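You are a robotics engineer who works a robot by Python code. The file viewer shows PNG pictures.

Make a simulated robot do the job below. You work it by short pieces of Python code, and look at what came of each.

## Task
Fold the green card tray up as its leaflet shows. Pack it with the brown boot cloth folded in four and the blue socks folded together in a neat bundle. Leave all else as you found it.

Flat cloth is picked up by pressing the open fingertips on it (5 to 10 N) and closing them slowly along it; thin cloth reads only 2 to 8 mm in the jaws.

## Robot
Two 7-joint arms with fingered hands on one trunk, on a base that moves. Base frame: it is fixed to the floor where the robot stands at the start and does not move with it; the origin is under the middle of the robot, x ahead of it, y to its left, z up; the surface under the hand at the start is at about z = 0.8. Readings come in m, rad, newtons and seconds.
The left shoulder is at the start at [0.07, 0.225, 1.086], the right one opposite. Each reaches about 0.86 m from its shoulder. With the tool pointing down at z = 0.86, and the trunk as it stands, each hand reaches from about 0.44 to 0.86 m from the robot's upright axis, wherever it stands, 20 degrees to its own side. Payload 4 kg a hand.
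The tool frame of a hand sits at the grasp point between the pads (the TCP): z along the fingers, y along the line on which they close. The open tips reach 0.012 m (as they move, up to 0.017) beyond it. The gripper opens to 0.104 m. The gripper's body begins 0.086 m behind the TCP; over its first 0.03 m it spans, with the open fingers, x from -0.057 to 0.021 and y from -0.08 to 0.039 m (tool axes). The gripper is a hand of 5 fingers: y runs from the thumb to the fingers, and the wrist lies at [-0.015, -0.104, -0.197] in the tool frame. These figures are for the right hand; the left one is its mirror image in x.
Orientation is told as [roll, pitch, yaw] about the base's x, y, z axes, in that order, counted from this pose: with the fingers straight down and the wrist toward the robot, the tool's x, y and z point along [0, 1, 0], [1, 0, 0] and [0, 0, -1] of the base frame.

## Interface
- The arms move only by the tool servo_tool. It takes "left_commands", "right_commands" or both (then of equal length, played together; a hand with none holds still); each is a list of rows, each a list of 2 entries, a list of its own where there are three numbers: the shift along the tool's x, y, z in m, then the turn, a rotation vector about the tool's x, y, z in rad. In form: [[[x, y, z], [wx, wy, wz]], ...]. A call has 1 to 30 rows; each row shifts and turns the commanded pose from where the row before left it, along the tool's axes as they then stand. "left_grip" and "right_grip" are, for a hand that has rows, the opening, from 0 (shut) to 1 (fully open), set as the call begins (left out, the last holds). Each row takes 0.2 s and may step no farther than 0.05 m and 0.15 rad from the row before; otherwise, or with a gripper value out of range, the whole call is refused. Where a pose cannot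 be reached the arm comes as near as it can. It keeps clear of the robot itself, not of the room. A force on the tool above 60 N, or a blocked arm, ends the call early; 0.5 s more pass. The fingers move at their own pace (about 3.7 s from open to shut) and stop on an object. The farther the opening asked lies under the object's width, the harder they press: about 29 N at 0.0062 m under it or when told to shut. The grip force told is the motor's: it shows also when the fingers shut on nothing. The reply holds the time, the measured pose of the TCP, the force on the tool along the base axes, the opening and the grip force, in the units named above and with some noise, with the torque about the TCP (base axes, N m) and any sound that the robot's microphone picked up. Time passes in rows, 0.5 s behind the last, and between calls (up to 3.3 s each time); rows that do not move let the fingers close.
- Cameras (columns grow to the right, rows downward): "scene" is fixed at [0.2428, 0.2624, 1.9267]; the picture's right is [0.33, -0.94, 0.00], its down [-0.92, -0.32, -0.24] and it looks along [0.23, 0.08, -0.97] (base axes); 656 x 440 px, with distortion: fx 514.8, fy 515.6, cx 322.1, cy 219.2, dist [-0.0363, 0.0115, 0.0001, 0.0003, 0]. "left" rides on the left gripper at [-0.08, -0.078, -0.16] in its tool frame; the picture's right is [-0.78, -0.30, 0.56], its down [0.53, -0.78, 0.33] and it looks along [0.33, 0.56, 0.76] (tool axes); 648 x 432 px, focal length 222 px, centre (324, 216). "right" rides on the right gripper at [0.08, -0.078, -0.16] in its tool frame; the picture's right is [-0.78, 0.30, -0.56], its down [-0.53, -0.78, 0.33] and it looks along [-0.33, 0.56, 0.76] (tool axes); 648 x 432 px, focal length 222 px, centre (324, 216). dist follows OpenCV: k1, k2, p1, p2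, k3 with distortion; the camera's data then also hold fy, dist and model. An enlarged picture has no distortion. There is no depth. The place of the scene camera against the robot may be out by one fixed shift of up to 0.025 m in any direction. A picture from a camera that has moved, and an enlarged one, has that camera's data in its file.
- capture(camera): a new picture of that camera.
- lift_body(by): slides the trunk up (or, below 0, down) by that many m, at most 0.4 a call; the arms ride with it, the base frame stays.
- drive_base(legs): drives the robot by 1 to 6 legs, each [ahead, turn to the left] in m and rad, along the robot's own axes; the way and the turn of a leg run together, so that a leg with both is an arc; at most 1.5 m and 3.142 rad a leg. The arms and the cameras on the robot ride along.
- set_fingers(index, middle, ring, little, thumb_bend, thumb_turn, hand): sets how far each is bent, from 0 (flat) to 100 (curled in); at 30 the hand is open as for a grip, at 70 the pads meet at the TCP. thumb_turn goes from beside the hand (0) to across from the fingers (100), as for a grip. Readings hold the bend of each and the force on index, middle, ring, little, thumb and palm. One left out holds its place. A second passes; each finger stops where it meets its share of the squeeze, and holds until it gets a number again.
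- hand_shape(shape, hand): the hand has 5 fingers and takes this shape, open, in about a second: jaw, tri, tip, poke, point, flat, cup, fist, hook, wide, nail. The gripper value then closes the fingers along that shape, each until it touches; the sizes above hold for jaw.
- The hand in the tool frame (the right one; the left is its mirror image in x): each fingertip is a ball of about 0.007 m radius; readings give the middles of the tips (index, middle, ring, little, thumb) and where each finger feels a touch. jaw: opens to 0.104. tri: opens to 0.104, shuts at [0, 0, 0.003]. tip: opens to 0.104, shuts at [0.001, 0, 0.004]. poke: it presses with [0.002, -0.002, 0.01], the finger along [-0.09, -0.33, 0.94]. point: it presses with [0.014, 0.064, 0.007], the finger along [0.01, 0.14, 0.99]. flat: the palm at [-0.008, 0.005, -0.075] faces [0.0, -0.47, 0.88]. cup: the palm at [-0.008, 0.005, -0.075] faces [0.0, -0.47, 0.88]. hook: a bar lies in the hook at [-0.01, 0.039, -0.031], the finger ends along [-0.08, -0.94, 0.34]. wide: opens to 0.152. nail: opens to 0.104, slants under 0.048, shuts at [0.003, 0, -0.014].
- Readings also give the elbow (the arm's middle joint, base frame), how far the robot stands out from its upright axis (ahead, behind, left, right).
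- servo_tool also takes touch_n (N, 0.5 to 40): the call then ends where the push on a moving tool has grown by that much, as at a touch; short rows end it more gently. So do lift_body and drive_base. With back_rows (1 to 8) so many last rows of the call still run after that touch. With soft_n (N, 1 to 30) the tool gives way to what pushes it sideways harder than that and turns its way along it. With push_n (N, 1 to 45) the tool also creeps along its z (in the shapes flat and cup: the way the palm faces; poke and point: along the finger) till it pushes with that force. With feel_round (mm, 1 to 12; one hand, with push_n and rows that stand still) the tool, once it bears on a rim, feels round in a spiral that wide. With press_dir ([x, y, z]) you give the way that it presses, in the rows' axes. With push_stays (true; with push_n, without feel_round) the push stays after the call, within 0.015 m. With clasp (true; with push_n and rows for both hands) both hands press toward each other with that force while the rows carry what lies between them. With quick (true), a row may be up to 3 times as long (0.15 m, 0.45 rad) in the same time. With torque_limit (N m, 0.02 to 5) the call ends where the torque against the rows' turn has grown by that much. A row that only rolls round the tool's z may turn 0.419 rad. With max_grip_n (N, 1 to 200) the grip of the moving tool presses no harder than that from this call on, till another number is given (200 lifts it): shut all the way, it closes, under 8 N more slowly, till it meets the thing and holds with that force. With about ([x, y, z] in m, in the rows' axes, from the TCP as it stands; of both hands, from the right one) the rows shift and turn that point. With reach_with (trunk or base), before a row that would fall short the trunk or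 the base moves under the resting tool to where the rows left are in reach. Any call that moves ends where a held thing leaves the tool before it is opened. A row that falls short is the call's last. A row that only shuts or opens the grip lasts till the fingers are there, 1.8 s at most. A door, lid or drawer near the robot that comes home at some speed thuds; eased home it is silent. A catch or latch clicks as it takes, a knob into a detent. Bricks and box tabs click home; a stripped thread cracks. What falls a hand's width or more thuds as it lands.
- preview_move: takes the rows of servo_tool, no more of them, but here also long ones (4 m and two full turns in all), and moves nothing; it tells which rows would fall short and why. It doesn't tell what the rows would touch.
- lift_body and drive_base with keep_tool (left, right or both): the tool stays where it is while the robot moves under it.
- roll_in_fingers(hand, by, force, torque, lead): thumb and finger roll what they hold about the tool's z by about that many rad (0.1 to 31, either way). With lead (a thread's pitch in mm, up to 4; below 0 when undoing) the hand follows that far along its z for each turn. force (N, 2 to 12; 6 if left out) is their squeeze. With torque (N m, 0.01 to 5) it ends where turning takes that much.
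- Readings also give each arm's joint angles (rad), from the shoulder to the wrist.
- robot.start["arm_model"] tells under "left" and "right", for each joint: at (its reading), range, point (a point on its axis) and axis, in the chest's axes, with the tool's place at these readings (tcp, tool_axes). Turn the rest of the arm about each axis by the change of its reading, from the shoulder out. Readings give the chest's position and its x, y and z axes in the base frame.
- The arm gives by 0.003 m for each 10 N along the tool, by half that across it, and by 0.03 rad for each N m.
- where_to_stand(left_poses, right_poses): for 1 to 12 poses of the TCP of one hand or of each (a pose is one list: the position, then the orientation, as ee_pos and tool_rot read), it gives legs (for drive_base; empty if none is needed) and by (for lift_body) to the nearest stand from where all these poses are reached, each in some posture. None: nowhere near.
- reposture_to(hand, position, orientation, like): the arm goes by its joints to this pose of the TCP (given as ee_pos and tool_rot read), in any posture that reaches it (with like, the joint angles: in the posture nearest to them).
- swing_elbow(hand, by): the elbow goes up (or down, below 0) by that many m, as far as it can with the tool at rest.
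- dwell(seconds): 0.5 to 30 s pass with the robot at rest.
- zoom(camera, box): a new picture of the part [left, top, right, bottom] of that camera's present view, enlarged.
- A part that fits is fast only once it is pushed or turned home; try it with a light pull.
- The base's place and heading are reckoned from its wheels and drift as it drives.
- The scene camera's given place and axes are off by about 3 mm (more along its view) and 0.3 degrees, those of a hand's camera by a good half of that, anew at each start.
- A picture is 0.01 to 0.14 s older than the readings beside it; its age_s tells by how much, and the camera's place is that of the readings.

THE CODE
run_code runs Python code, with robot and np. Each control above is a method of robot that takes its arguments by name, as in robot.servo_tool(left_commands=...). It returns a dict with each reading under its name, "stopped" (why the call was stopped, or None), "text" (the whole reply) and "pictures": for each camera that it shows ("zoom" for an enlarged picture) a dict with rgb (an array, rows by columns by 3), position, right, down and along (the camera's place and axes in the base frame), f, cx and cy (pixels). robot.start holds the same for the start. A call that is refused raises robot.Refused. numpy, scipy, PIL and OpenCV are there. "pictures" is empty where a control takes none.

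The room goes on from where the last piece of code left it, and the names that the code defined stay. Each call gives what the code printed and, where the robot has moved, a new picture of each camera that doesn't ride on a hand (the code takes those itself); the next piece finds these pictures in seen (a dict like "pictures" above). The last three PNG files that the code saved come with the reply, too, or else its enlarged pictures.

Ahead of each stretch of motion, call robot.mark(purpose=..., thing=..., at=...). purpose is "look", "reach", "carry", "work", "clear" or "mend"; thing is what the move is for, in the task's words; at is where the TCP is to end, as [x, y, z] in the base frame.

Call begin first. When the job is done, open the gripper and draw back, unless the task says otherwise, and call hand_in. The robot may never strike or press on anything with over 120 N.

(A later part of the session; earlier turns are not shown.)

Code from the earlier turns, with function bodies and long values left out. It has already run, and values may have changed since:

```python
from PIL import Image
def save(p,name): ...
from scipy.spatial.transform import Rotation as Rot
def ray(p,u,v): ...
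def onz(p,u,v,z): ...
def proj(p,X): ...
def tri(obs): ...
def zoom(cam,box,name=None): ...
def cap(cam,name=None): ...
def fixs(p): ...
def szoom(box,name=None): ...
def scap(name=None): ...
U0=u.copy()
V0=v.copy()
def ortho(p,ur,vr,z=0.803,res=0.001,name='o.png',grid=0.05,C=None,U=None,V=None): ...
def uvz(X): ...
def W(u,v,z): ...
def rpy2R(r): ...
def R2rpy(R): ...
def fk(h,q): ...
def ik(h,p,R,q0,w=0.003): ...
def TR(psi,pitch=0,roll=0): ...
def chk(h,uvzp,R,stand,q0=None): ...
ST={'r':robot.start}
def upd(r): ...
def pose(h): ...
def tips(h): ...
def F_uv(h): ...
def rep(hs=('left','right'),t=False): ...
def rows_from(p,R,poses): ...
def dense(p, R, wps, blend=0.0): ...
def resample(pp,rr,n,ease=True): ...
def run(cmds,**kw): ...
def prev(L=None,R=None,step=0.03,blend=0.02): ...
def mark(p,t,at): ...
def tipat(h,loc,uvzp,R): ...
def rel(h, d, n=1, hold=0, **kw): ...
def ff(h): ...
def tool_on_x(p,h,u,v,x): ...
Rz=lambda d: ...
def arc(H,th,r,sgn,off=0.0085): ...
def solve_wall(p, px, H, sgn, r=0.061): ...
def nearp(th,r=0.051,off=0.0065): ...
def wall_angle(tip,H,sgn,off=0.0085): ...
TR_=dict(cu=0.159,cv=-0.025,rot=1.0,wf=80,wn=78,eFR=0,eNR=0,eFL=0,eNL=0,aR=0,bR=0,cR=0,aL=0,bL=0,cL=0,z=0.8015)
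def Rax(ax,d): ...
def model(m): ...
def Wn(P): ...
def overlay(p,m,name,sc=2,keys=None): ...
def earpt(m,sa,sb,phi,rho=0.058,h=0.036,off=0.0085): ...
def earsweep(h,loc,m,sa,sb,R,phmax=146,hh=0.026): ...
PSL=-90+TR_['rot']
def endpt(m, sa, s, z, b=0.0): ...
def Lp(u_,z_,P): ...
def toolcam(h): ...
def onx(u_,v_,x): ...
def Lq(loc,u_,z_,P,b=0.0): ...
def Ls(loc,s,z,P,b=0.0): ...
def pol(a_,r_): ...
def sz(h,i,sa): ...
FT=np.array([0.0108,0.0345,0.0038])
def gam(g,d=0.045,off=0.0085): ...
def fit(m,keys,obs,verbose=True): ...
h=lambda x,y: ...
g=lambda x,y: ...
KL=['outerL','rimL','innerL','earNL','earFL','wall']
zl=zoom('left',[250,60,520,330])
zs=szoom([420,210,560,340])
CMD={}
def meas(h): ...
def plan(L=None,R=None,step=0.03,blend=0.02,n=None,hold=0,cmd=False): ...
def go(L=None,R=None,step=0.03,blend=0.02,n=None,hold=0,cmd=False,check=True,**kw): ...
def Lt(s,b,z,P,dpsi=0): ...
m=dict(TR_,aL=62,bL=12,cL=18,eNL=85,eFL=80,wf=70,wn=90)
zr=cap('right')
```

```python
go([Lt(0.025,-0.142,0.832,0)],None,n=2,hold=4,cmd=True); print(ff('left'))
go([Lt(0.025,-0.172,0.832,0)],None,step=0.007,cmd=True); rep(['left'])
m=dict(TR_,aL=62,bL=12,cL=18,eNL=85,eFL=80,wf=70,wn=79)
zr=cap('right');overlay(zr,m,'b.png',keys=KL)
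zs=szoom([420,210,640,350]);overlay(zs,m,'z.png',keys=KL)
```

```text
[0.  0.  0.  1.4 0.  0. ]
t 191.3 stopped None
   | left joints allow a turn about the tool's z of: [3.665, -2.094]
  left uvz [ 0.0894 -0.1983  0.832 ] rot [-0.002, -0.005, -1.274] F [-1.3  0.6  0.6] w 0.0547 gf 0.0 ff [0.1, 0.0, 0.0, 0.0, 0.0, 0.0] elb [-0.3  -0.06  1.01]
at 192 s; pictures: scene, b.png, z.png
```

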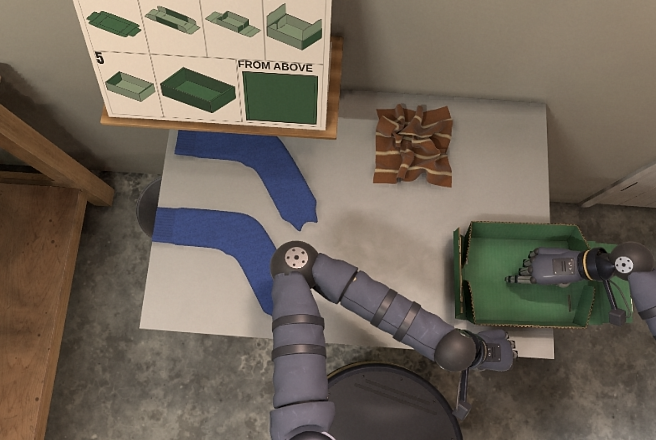

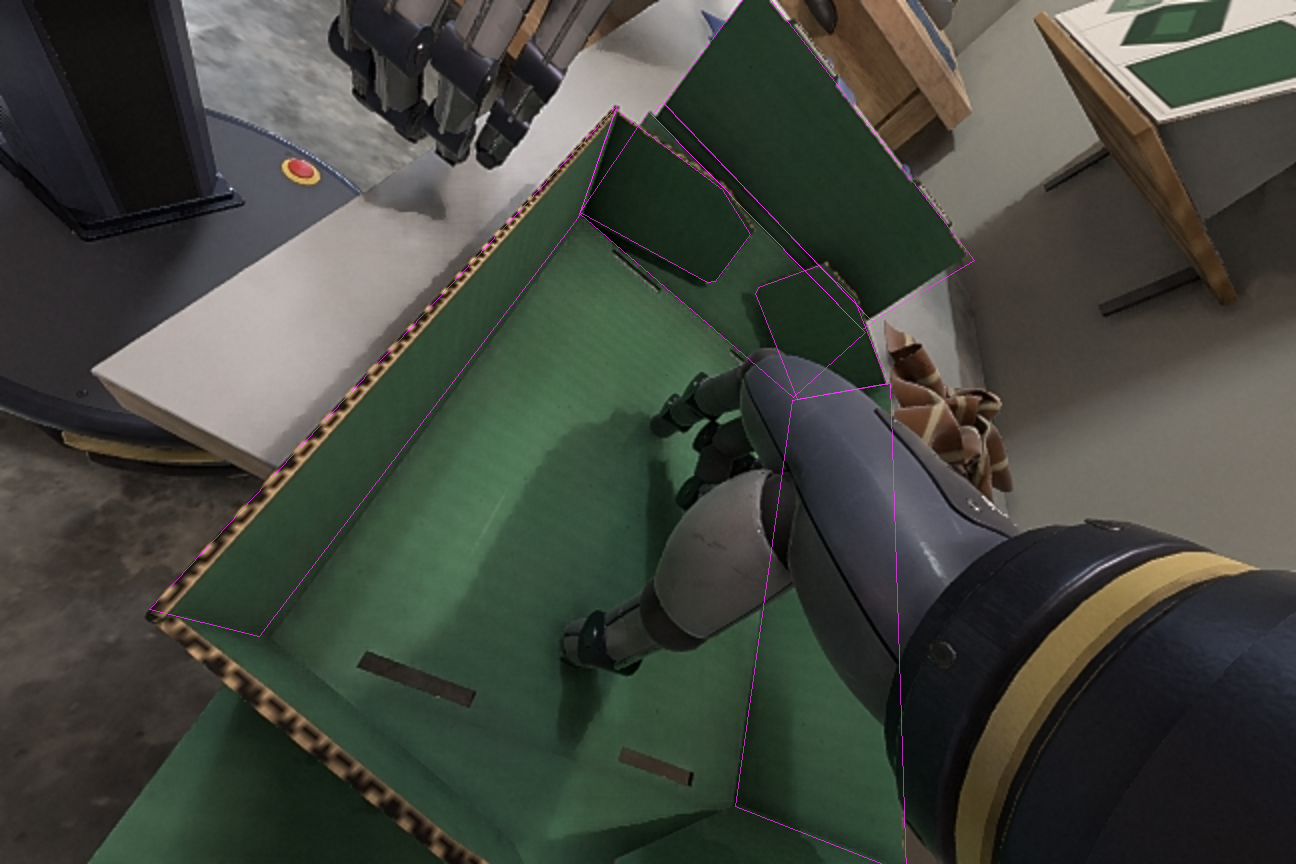

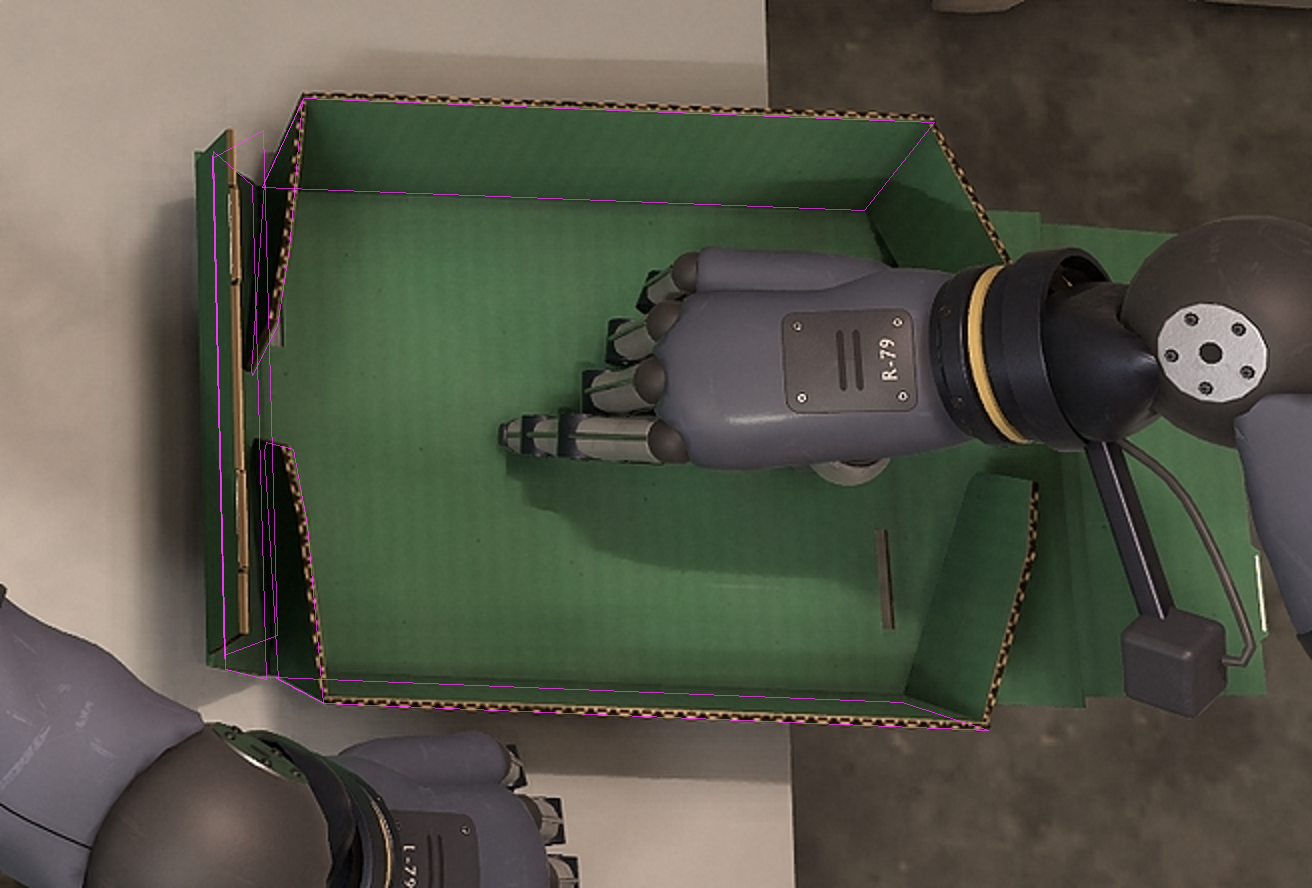

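```python
TR_.update(wn=80)
mark('mend','green card tray',Lt(0.025,0.107,0.848,0,-8)[0])
go([Lt(0.025,-0.172,0.945,0),Lt(0.025,0.145,0.945,0,-8),Lt(0.025,0.147,0.846,0,-8)],None,step=0.04,blend=0.02,cmd=True)
go([Lt(0.025,0.110,0.846,0,-8)],None,step=0.009,hold=2,cmd=True); rep(['left'])
m=dict(TR_,aL=56,bL=12,cL=16,eNL=85,eFL=80,wf=92)
zr=cap('right');overlay(zr,m,'b.png',keys=KL)
zs=szoom([420,210,640,350]);overlay(zs,m,'z.png',keys=KL)
```

```text
t 197.5 stopped None
   | left joints allow a turn about the tool's z of: [1.047, -3.316]
  left uvz [0.0795 0.0847 0.8457] rot [0.0, -0.005, -1.408] F [0.9 2.8 1.6] w 0.0547 gf 0.1 ff [2.6, 0.0, 0.1, 0.1, 0.0, 0.0] elb [-0.28 -0.06  1.02]
at 198 s; pictures: scene, b.png, z.png
```

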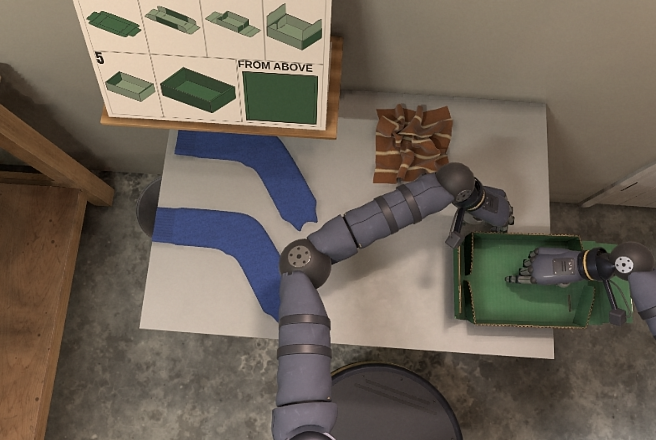

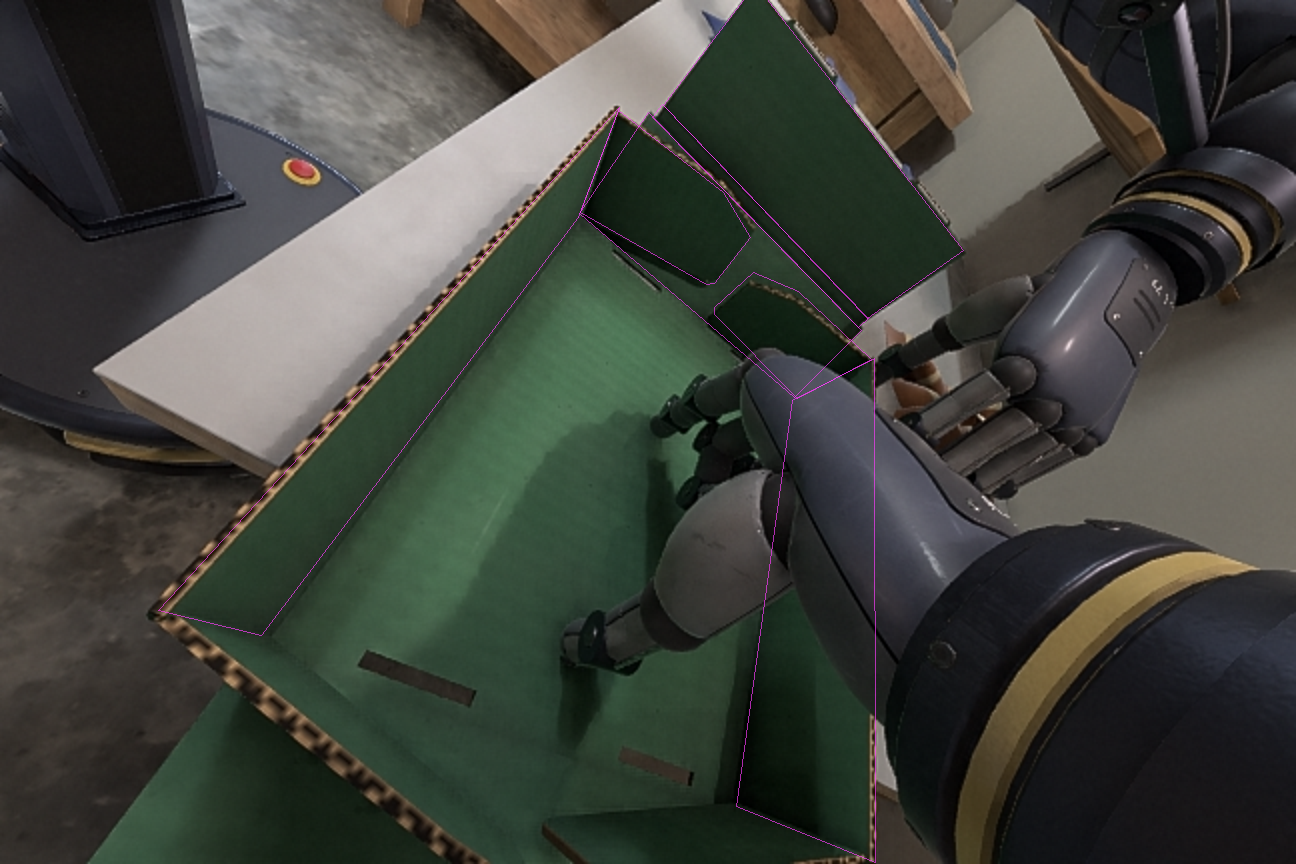

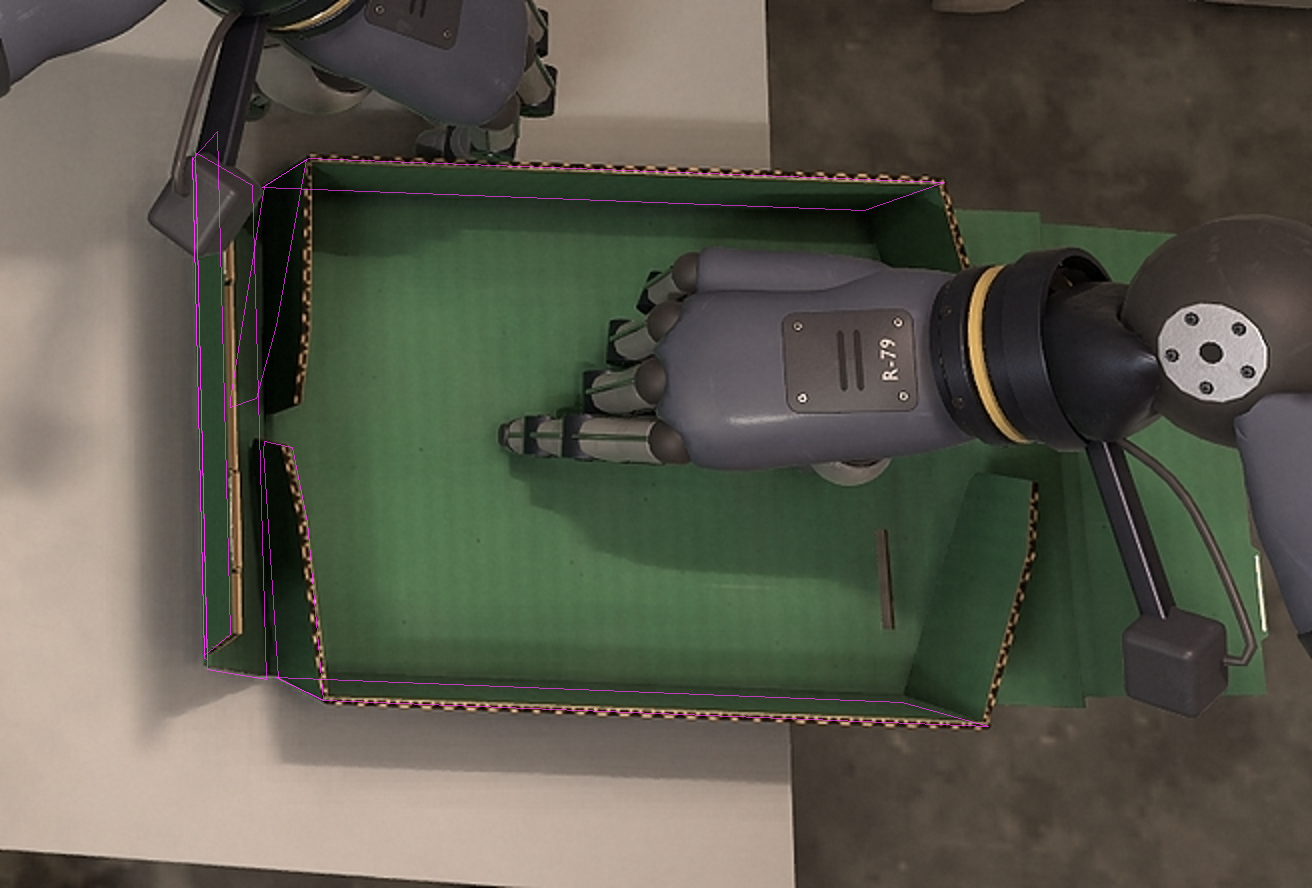

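```python
go([Lt(0.025,0.134,0.846,0,-8)],None,step=0.008,cmd=True)
st=Ls(FT,-0.066,0.107,35)
mark('reach','green card tray',st[0])
go([Lt(-0.10,0.134,0.875,15,-4),st],None,step=0.032,blend=0.012,cmd=True)
zs=szoom([420,210,640,350]);overlay(zs,dict(m,wf=80),'z0.png',keys=KL)
wp=[Ls(FT,*pol(a_,0.117),36) for a_ in (68,78,88,98)]+[Ls(FT,*gam(g_,d=dd),36) for g_,dd in ((42,0.050),(55,0.049))]
mark('work','green card tray',wp[-1][0])
go(wp,None,step=0.012,blend=0.004,cmd=True); print(sz('left',1,-1),sz('left',4,-1),ff('left')); rep()
m=dict(TR_,aL=90,bL=22,cL=33,eNL=92,eFL=92,wf=80,wn=80)
zr=zoom('right',[240,0,520,220]);overlay(zr,m,'b.png',keys=KL)
zs=szoom([420,210,560,340]);overlay(zs,m,'z.png',keys=KL)
```

```text
[0.0374 0.1025 0.003 ] [-0.019   0.0635 -0.0105] [1.6 0.1 0.  0.  0.  0. ]
t 207.4 stopped None
   | left joints allow a turn about the tool's z of: [2.967, 0.0]
  left uvz [ 0.0666 -0.0371  0.8876] rot [0.0, -0.637, -1.269] F [-4.2  1.4 -0.3] w 0.0547 gf 0.0 ff [1.6, 0.1, 0.0, 0.0, 0.0, 0.0] elb [-0.43 -0.13  0.96]
  right uvz [ 0.206  -0.0231  0.8119] rot [-0.009, -0.014, 1.871] F [-0.6 -2.4 13.7] w 0.0868 gf 0.0 ff [8.3, 0.0, 0.0, 0.0, 5.4, 0.0] elb [ 0.44 -0.29  1.04]
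at 208 s; pictures: scene, z0.png, b.png, z.png
```

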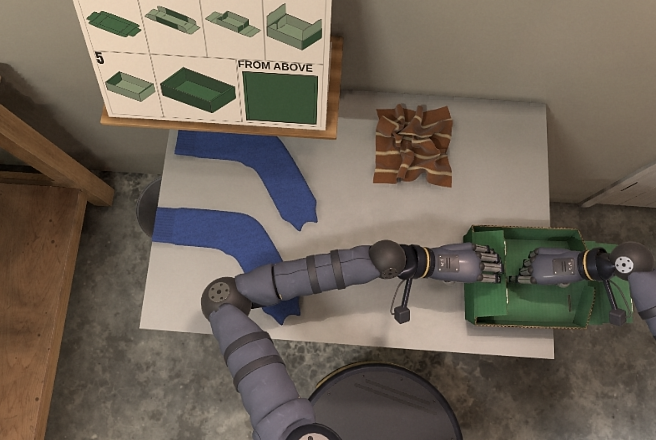

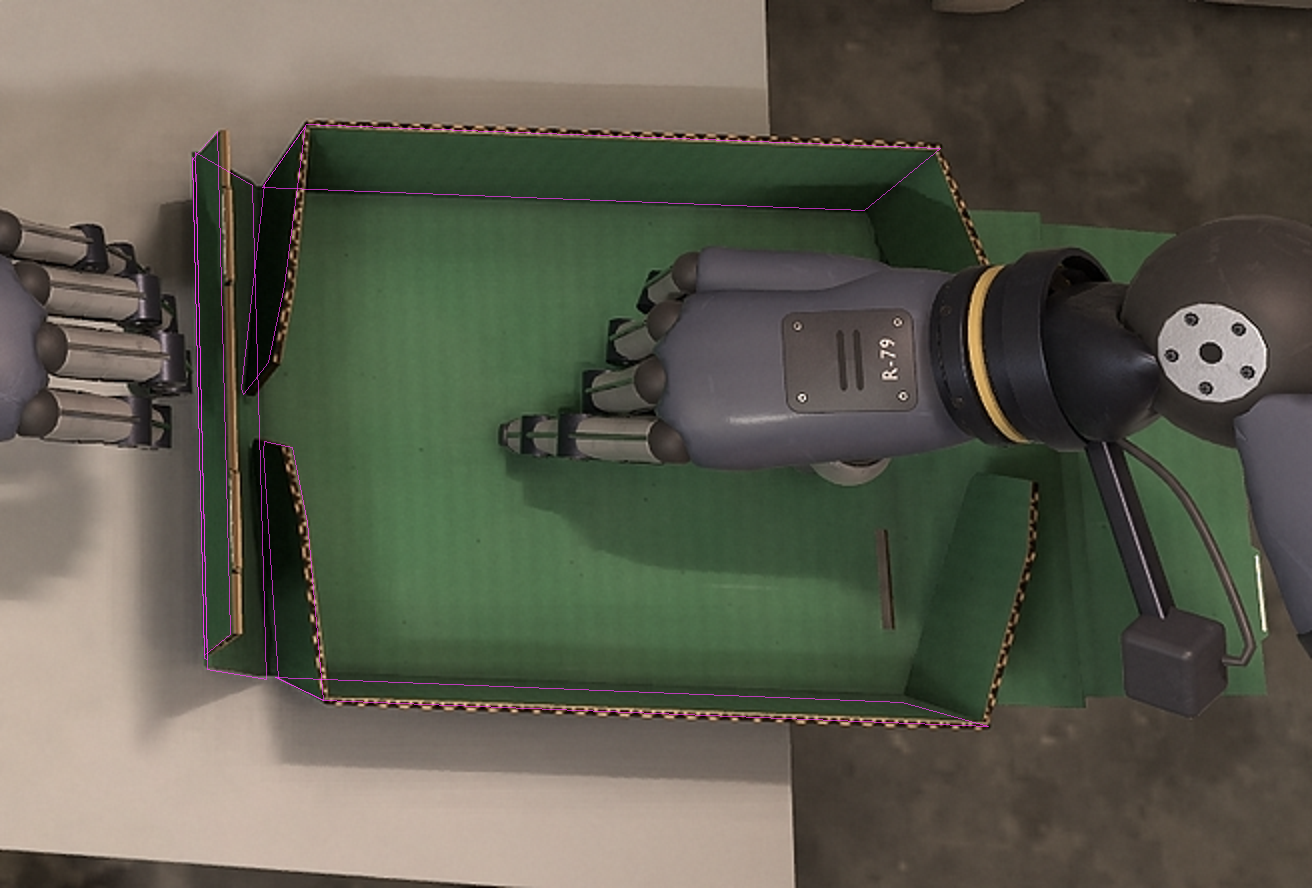

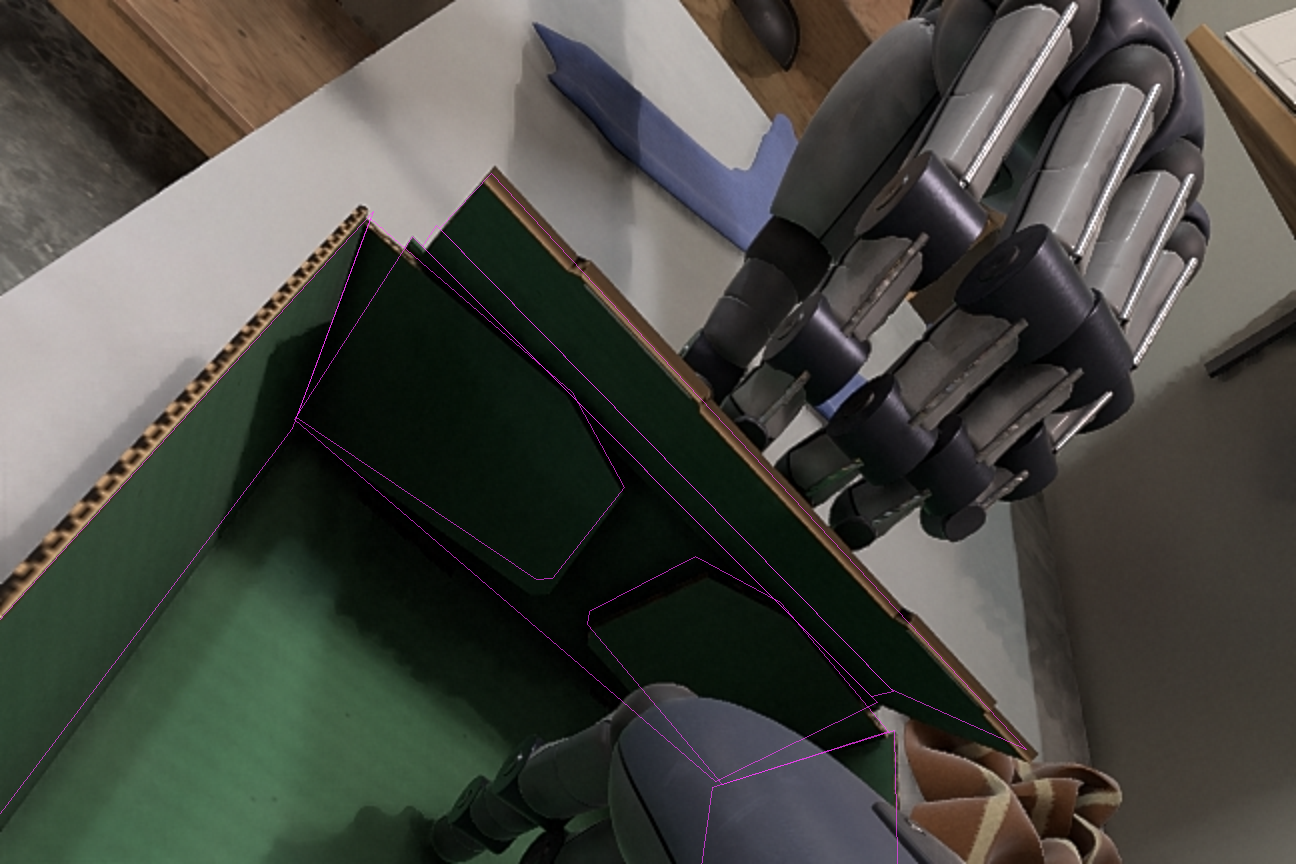

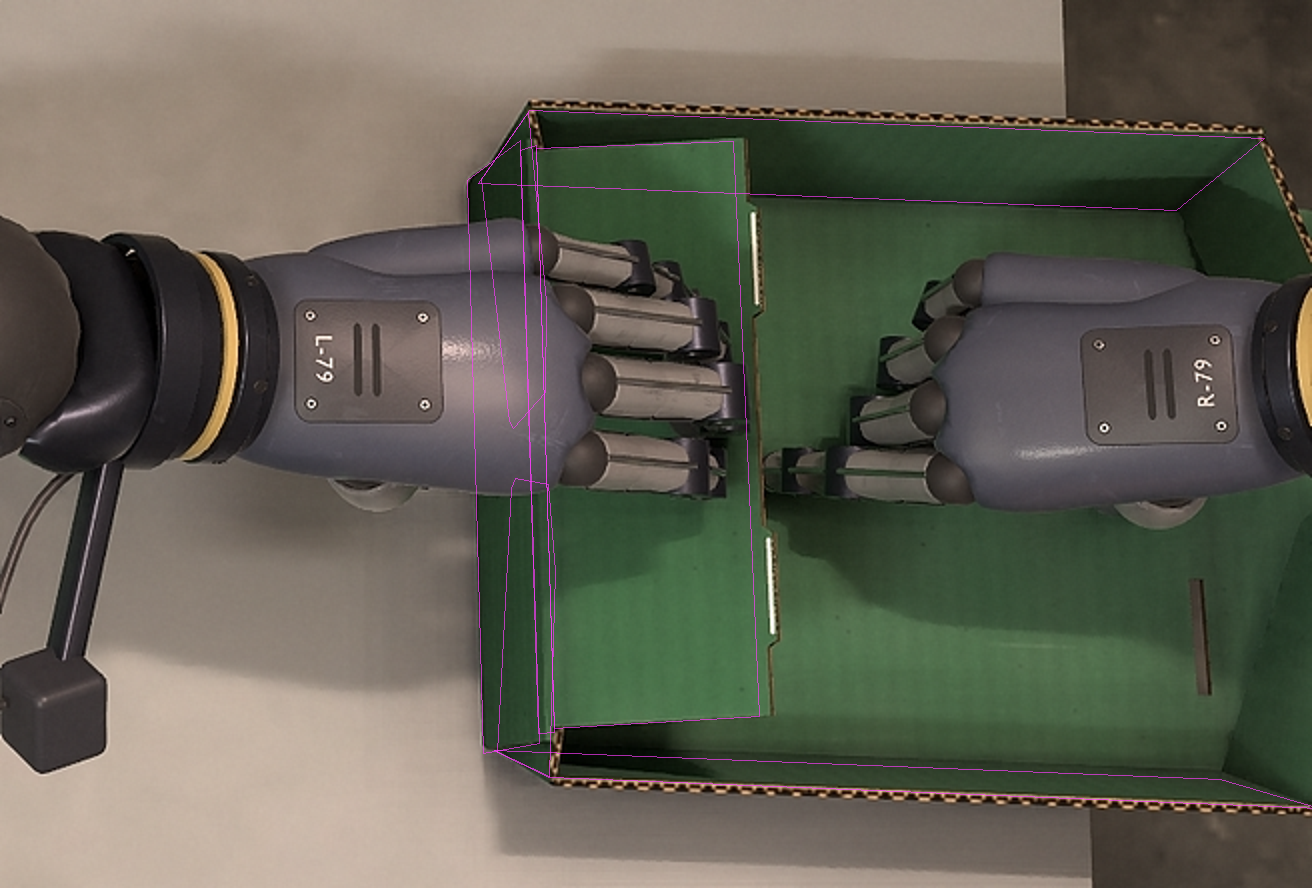

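```python
def rollpose(h,g_,d,D,thz=None,ths=-0.009):
    t=gam(g_,d=d)
    if thz is None: P=np.degrees(np.arccos(min(1,(t[0]-ths)/D)))
    else: P=np.degrees(np.arctan2(t[1]-thz,t[0]-ths)); D=np.hypot(t[1]-thz,t[0]-ths)
    loc=np.array([0.0108 if h=='left' else -0.0108,D/2,0.004])
    sa=-1 if h=='left' else 1
    return tipat(h,loc,endpt(TR_,sa,t[0],t[1]),TR(90*sa+TR_['rot'],min(P,37))),D,P
wp=[rollpose('left',g_,dd,0.069)[0] for g_,dd in ((68,0.048),(80,0.047),(92,0.047),(104,0.046))]
mark('work','green card tray',wp[-1][0])
go(wp,None,step=0.007,blend=0.003,cmd=True); print(sz('left',1,-1),sz('left',4,-1),ff('left')); rep()
m=dict(TR_,aL=90,bL=48,cL=54,eNL=92,eFL=92,wf=86,wn=86)
zr=zoom('right',[240,20,500,220]);overlay(zr,m,'b.png',keys=KL)
zs=szoom([420,210,560,340]);overlay(zs,m,'z.png',keys=KL)
```

```text
[0.0505 0.0733 0.0006] [-0.0103  0.0406 -0.0106] [ 0.2 11.6  0.   0.   0.   0.1]
t 210.5 stopped None
   | left joints allow a turn about the tool's z of: [2.967, 0.0]
  left uvz [ 0.0783 -0.0368  0.8607] rot [0.002, -0.492, -1.271] F [-3.7  1.1 10.9] w 0.0551 gf 0.1 ff [0.2, 11.6, 0.0, 0.0, 0.0, 0.1] elb [-0.41 -0.11  0.97]
  right uvz [ 0.2059 -0.0233  0.8119] rot [-0.01, -0.016, 1.869] F [ 0.2 -0.6 13.9] w 0.0864 gf 0.0 ff [8.8, 0.0, 0.1, 0.0, 5.2, 0.0] elb [ 0.44 -0.29  1.04]
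at 211 s; pictures: scene, b.png, z.png
```

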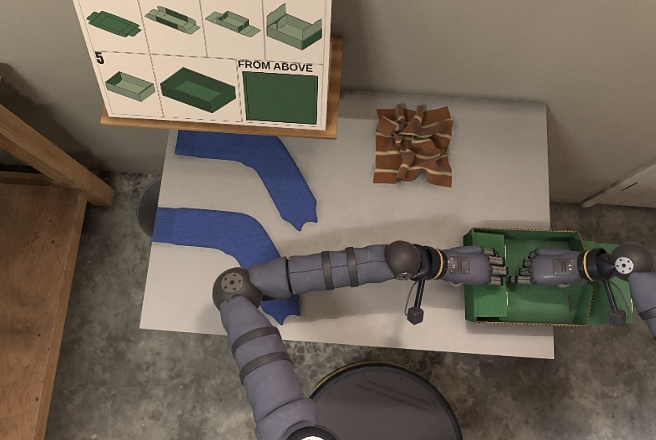

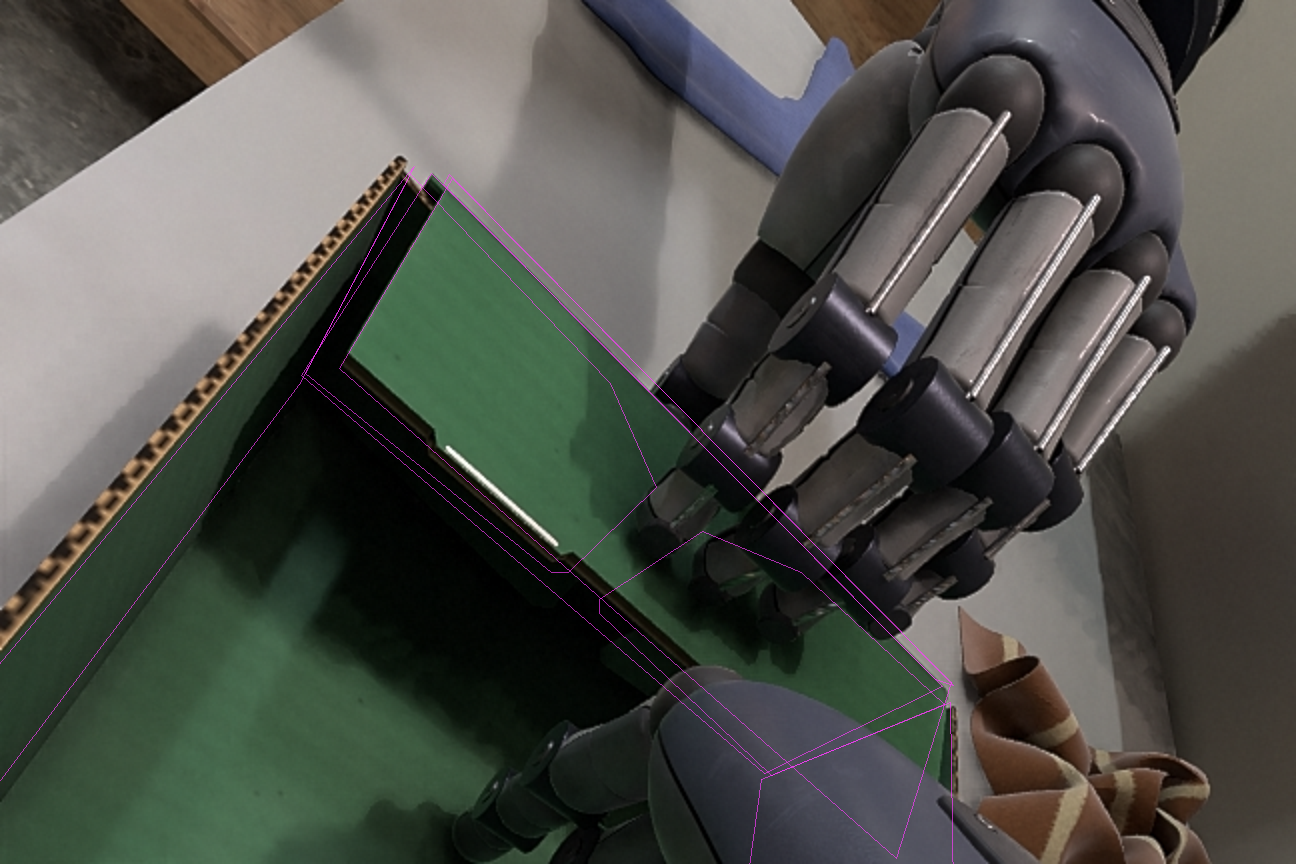

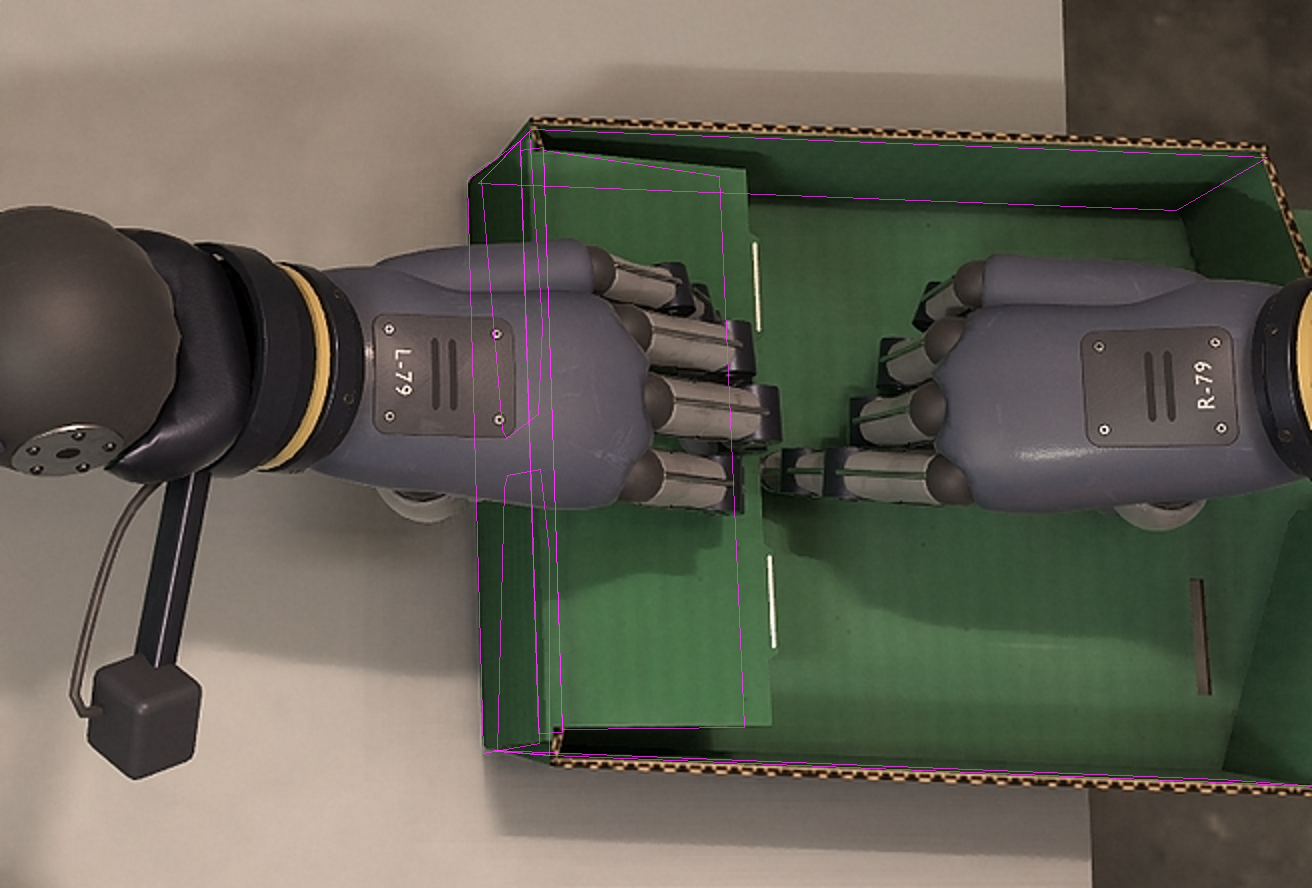

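```python
obs=[(zr,'innerL',2,h(345,362)),(zr,'outerL',2,h(432,178)),(zr,'wallN',3,h(402,160)),
(zs,'innerL',1,h(745,169)),(zs,'innerL',2,h(770,724)),(zs,'outerL',2,h(563,741)),(zs,'outerL',1,h(541,143)),(zs,'wallN',3,h(553,762)),(zs,'wallF',3,h(534,122)),(zs,'wallF',2,h(1267,148)),(zs,'floor',0,h(485,747)),(zs,'floor',3,h(469,180)),(zs,'slot1-1',0,h(1191,579)),(zs,'slot1-1',2,h(1211,693))]
m1=fit(m,['cu','cv','rot','wf','wn','aL','bL','cL'],obs)
p=zoom('right',[270,70,430,180]);im=np.asarray(p['rgb']).astype(float)/255;Image.fromarray((np.clip(im*2.2,0,1)**0.6*255).astype(np.uint8)).save('b.png')
p=zoom('left',[370,150,490,270],'c.png')
p=szoom([455,300,500,335],'z.png')
print(ST['r'].get('left_touch'),ST['r']['left_wrist_torque'])
```

```text
{'cu': 0.1773, 'cv': -0.0232, 'rot': 1.829, 'wf': 84.0591, 'wn': 83.2152, 'aL': 95.1378, 'bL': 30.1903, 'cL': 61.5279} res mm [ 0.5  0.2 -1.4  2.1  0.5  0.1 -0.1  0.7  0.2  0.2 -1.1  0.4 -0.5 -1.3  0.1  0.5 -0.4 -0.2  0.3  0.2  0.2  0.4  0.2  0.4 -0.2  0.   0.2  0.2]
[None, [0.0093, 0.0326, 0.0114], None, None, None] [-0.38, -0.38, -0.06]
at 214 s; pictures: b.png, c.png, z.png
```

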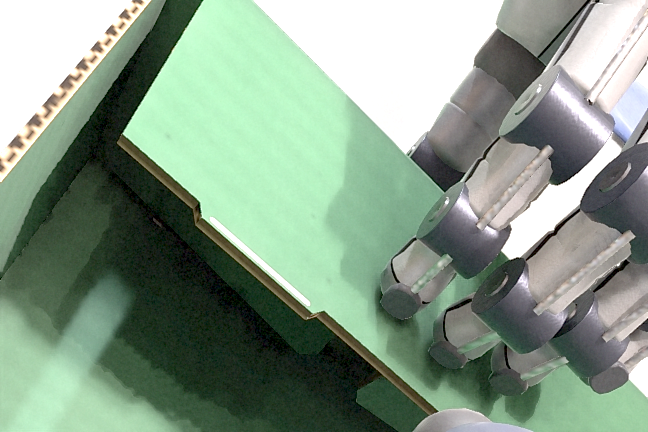

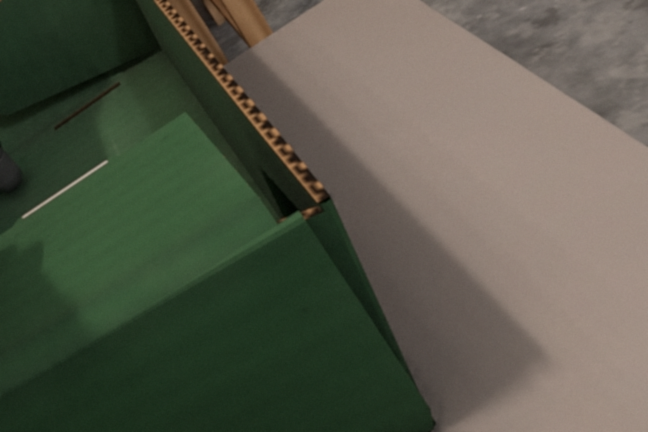

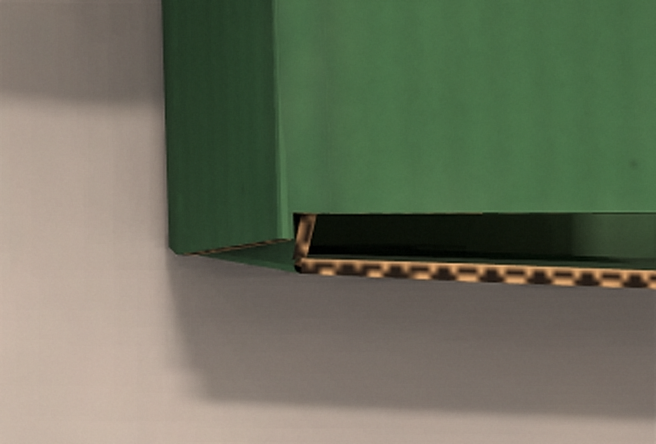

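```python
def Lrel(ds,dz,dP=0,h='left',**kw):
    sa=-1 if h=='left' else 1
    p,R=CMD[h]; d=-sa*ds*(Rax([0,0,1],TR_['rot'])@np.array([1.,0,0])); dw=d[0]*U0+d[1]*V0+np.array([0,0,dz])
    w=[(p+dw,R@Rot.from_rotvec([-np.radians(dP),0,0]).as_matrix())]
    return go(w if h=='left' else None,w if h=='right' else None,cmd=True,check=False,**kw)
for i in range(2):
    Lrel(-0.002,-0.004,n=2); print(sz('left',1,-1),sz('left',4,-1),ff('left'),F_uv('left'))
    if ff('left').sum()>16: break
rep()
p=zoom('right',[270,70,430,180]);im=np.asarray(p['rgb']).astype(float)/255;Image.fromarray((np.clip(im*2.2,0,1)**0.6*255).astype(np.uint8)).save('b.png')
p=zoom('left',[370,150,490,270],'c.png')
p=szoom([455,300,500,335],'z.png')
```

```text
[0.0509 0.0615 0.0006] [-0.0108  0.0311 -0.0112] [0.2 3.8 0.1 0.1 0.1 0. ] [0.5241 1.9301 3.6   ]
[0.0481 0.0571 0.0011] [-0.0136  0.0267 -0.0108] [0.3 2.8 0.  0.1 0.  0.1] [1.2438 1.5274 2.8   ]
t 217.3 stopped None
   | left joints allow a turn about the tool's z of: [2.967, 0.0]
  left uvz [ 0.0752 -0.0371  0.8463] rot [0.0, -0.478, -1.272] F [1.2 1.5 2.8] w 0.0547 gf 0.0 ff [0.3, 2.8, 0.0, 0.1, 0.0, 0.1] elb [-0.41 -0.11  0.97]
  right uvz [ 0.2068 -0.0229  0.8119] rot [-0.011, -0.01, 1.869] F [-0.6 -1.7 15.3] w 0.0864 gf 0.0 ff [7.4, 0.0, 0.0, 0.0, 7.7, 0.0] elb [ 0.44 -0.29  1.04]
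at 218 s; pictures: scene, b.png, c.png, z.png
```

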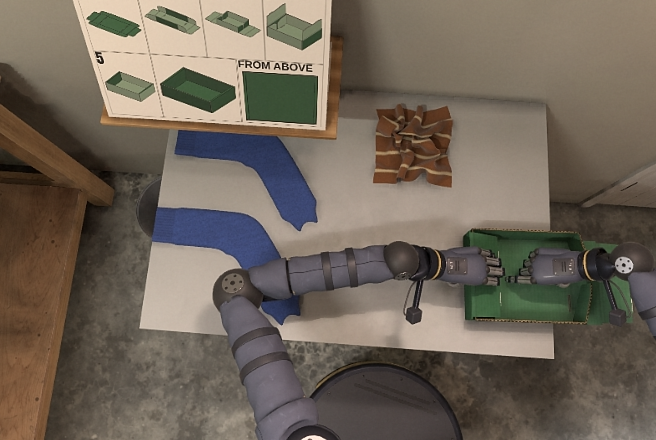

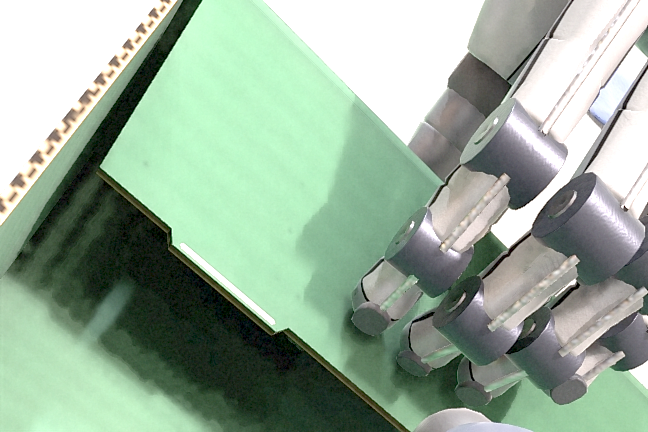

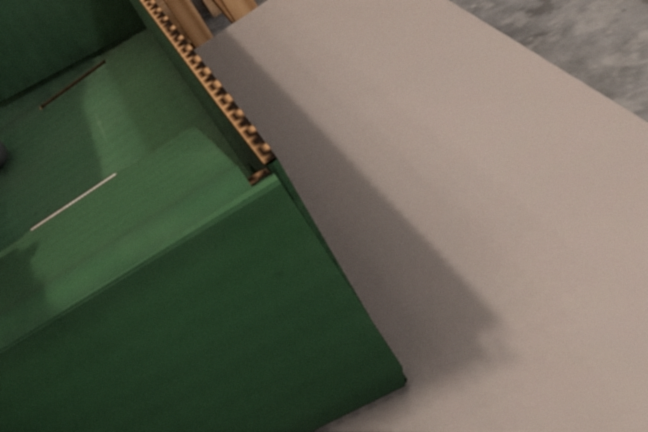

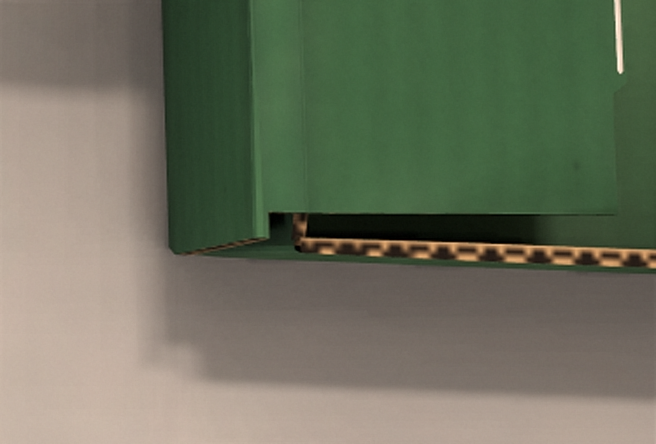

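```python
def pinchpose(h,tip,th):
    P=np.degrees(np.arctan2(tip[1]-th[1],tip[0]-th[0])); D=np.hypot(tip[1]-th[1],tip[0]-th[0])
    loc=np.array([0.0108 if h=='left' else -0.0108,D/2,0.004]); sa=-1 if h=='left' else 1
    return tipat(h,loc,endpt(TR_,sa,tip[0],tip[1]),TR(90*sa+TR_['rot'],P)),(D-0.0145)/0.104
mark('work','green card tray',pinchpose('left',(0.0245,0.021),(-0.0098,0.021))[0][0])
for tip,th in (((0.0445,0.041),(-0.0108,0.028)),((0.035,0.028),(-0.0105,0.024)),((0.0255,0.021),(-0.0098,0.021))):
    w,gr=pinchpose('left',tip,th)
    go([w],None,n=4,cmd=True,left_grip=gr,max_grip_n=14); print(round(gr,3),sz('left',1,-1),sz('left',4,-1),ff('left'),F_uv('left'),ST['r']['left_width']); rep([])
    if ff('left').max()>12: break
p=zoom('right',[240,20,500,220],'b.png')
p=zoom('left',[300,100,560,330],'c.png')
p=szoom([420,210,560,340],'z.png')
```

```text
0.407 [0.046  0.0413 0.0005] [-0.007   0.0307 -0.0106] [2.5 0.8 0.  0.  1.3 0.1] [1.2795 0.896  3.9   ] 0.0418
t 219.4 stopped None
   | left joints allow a turn about the tool's z of: [2.967, -2.793]
0.3 [0.0384 0.0311 0.0006] [-0.0073  0.0281 -0.0114] [2.7 1.  0.1 0.  0.7 0. ] [ 1.307  -0.1477  4.8   ] 0.036
t 220.9 stopped None
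   | left joints allow a turn about the tool's z of: [2.967, -2.793]
0.2 [0.0293 0.0235 0.0002] [-0.0069  0.0244 -0.0111] [4.4 1.2 0.  0.1 2.2 0.1] [ 2.0445 -0.8661  4.8   ] 0.0263
t 222.3 stopped None
   | left joints allow a turn about the tool's z of: [2.967, -2.793]
at 223 s; pictures: scene, b.png, c.png, z.png
```

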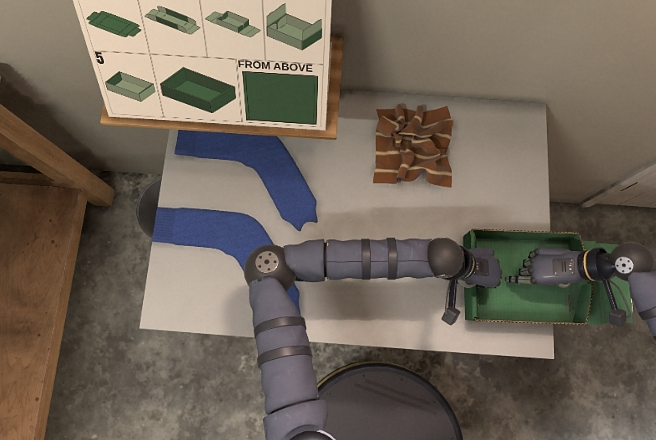

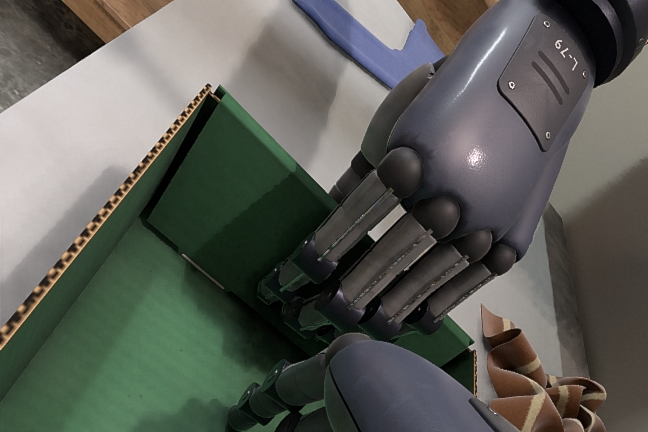

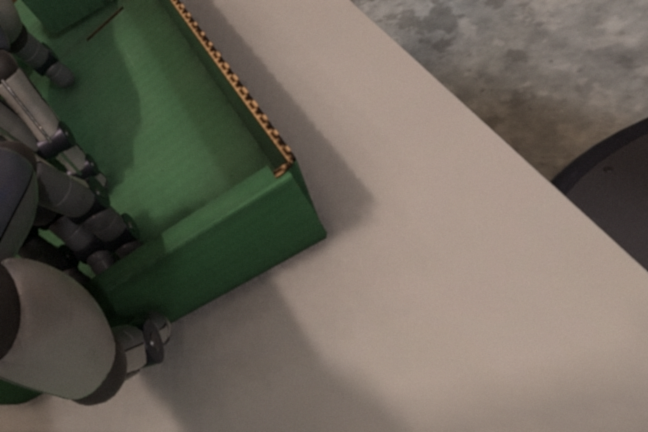

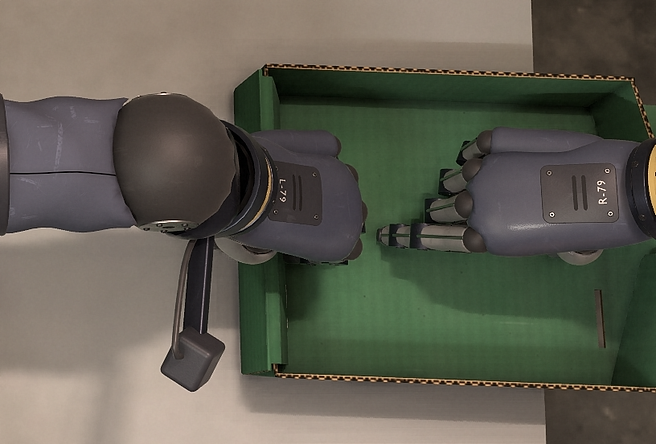

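```python
w,gr=pinchpose('left',(0.0155,0.020),(-0.009,0.020))
mark('work','green card tray',w[0])
go([w],None,n=3,hold=3,cmd=True,left_grip=0.04,max_grip_n=14); print(round(gr,3),sz('left',0,-1),sz('left',1,-1),sz('left',4,-1),ff('left'),F_uv('left'),ST['r']['left_width']); rep()
p=zoom('right',[270,60,400,170],'b.png')
p=zoom('left',[300,100,560,330],'c.png')
p=szoom([420,210,560,340],'z.png')
```

```text
0.096 [ 0.0276  0.0233 -0.0158] [0.0273 0.0235 0.0007] [-0.0065  0.0248 -0.0118] [10.2  4.8  2.4  0.   8.1  0. ] [8.5316 2.0353 3.9   ] 0.0238
t 224.5 stopped None
   | left joints allow a turn about the tool's z of: [2.967, -2.793]
  left uvz [ 0.0658 -0.0384  0.828 ] rot [0.002, -0.012, -1.272] F [8.5 2.  3.9] w 0.0238 gf 14.2 ff [10.2, 4.8, 2.4, 0.0, 8.1, 0.0] elb [-0.35 -0.07  1.01]
  right uvz [ 0.2064 -0.0232  0.8119] rot [-0.011, -0.011, 1.869] F [-1.7 -1.2 13.7] w 0.0868 gf 0.0 ff [7.4, 0.0, 0.1, 0.1, 6.4, 0.0] elb [ 0.44 -0.29  1.04]
at 225 s; pictures: scene, b.png, c.png, z.png
```

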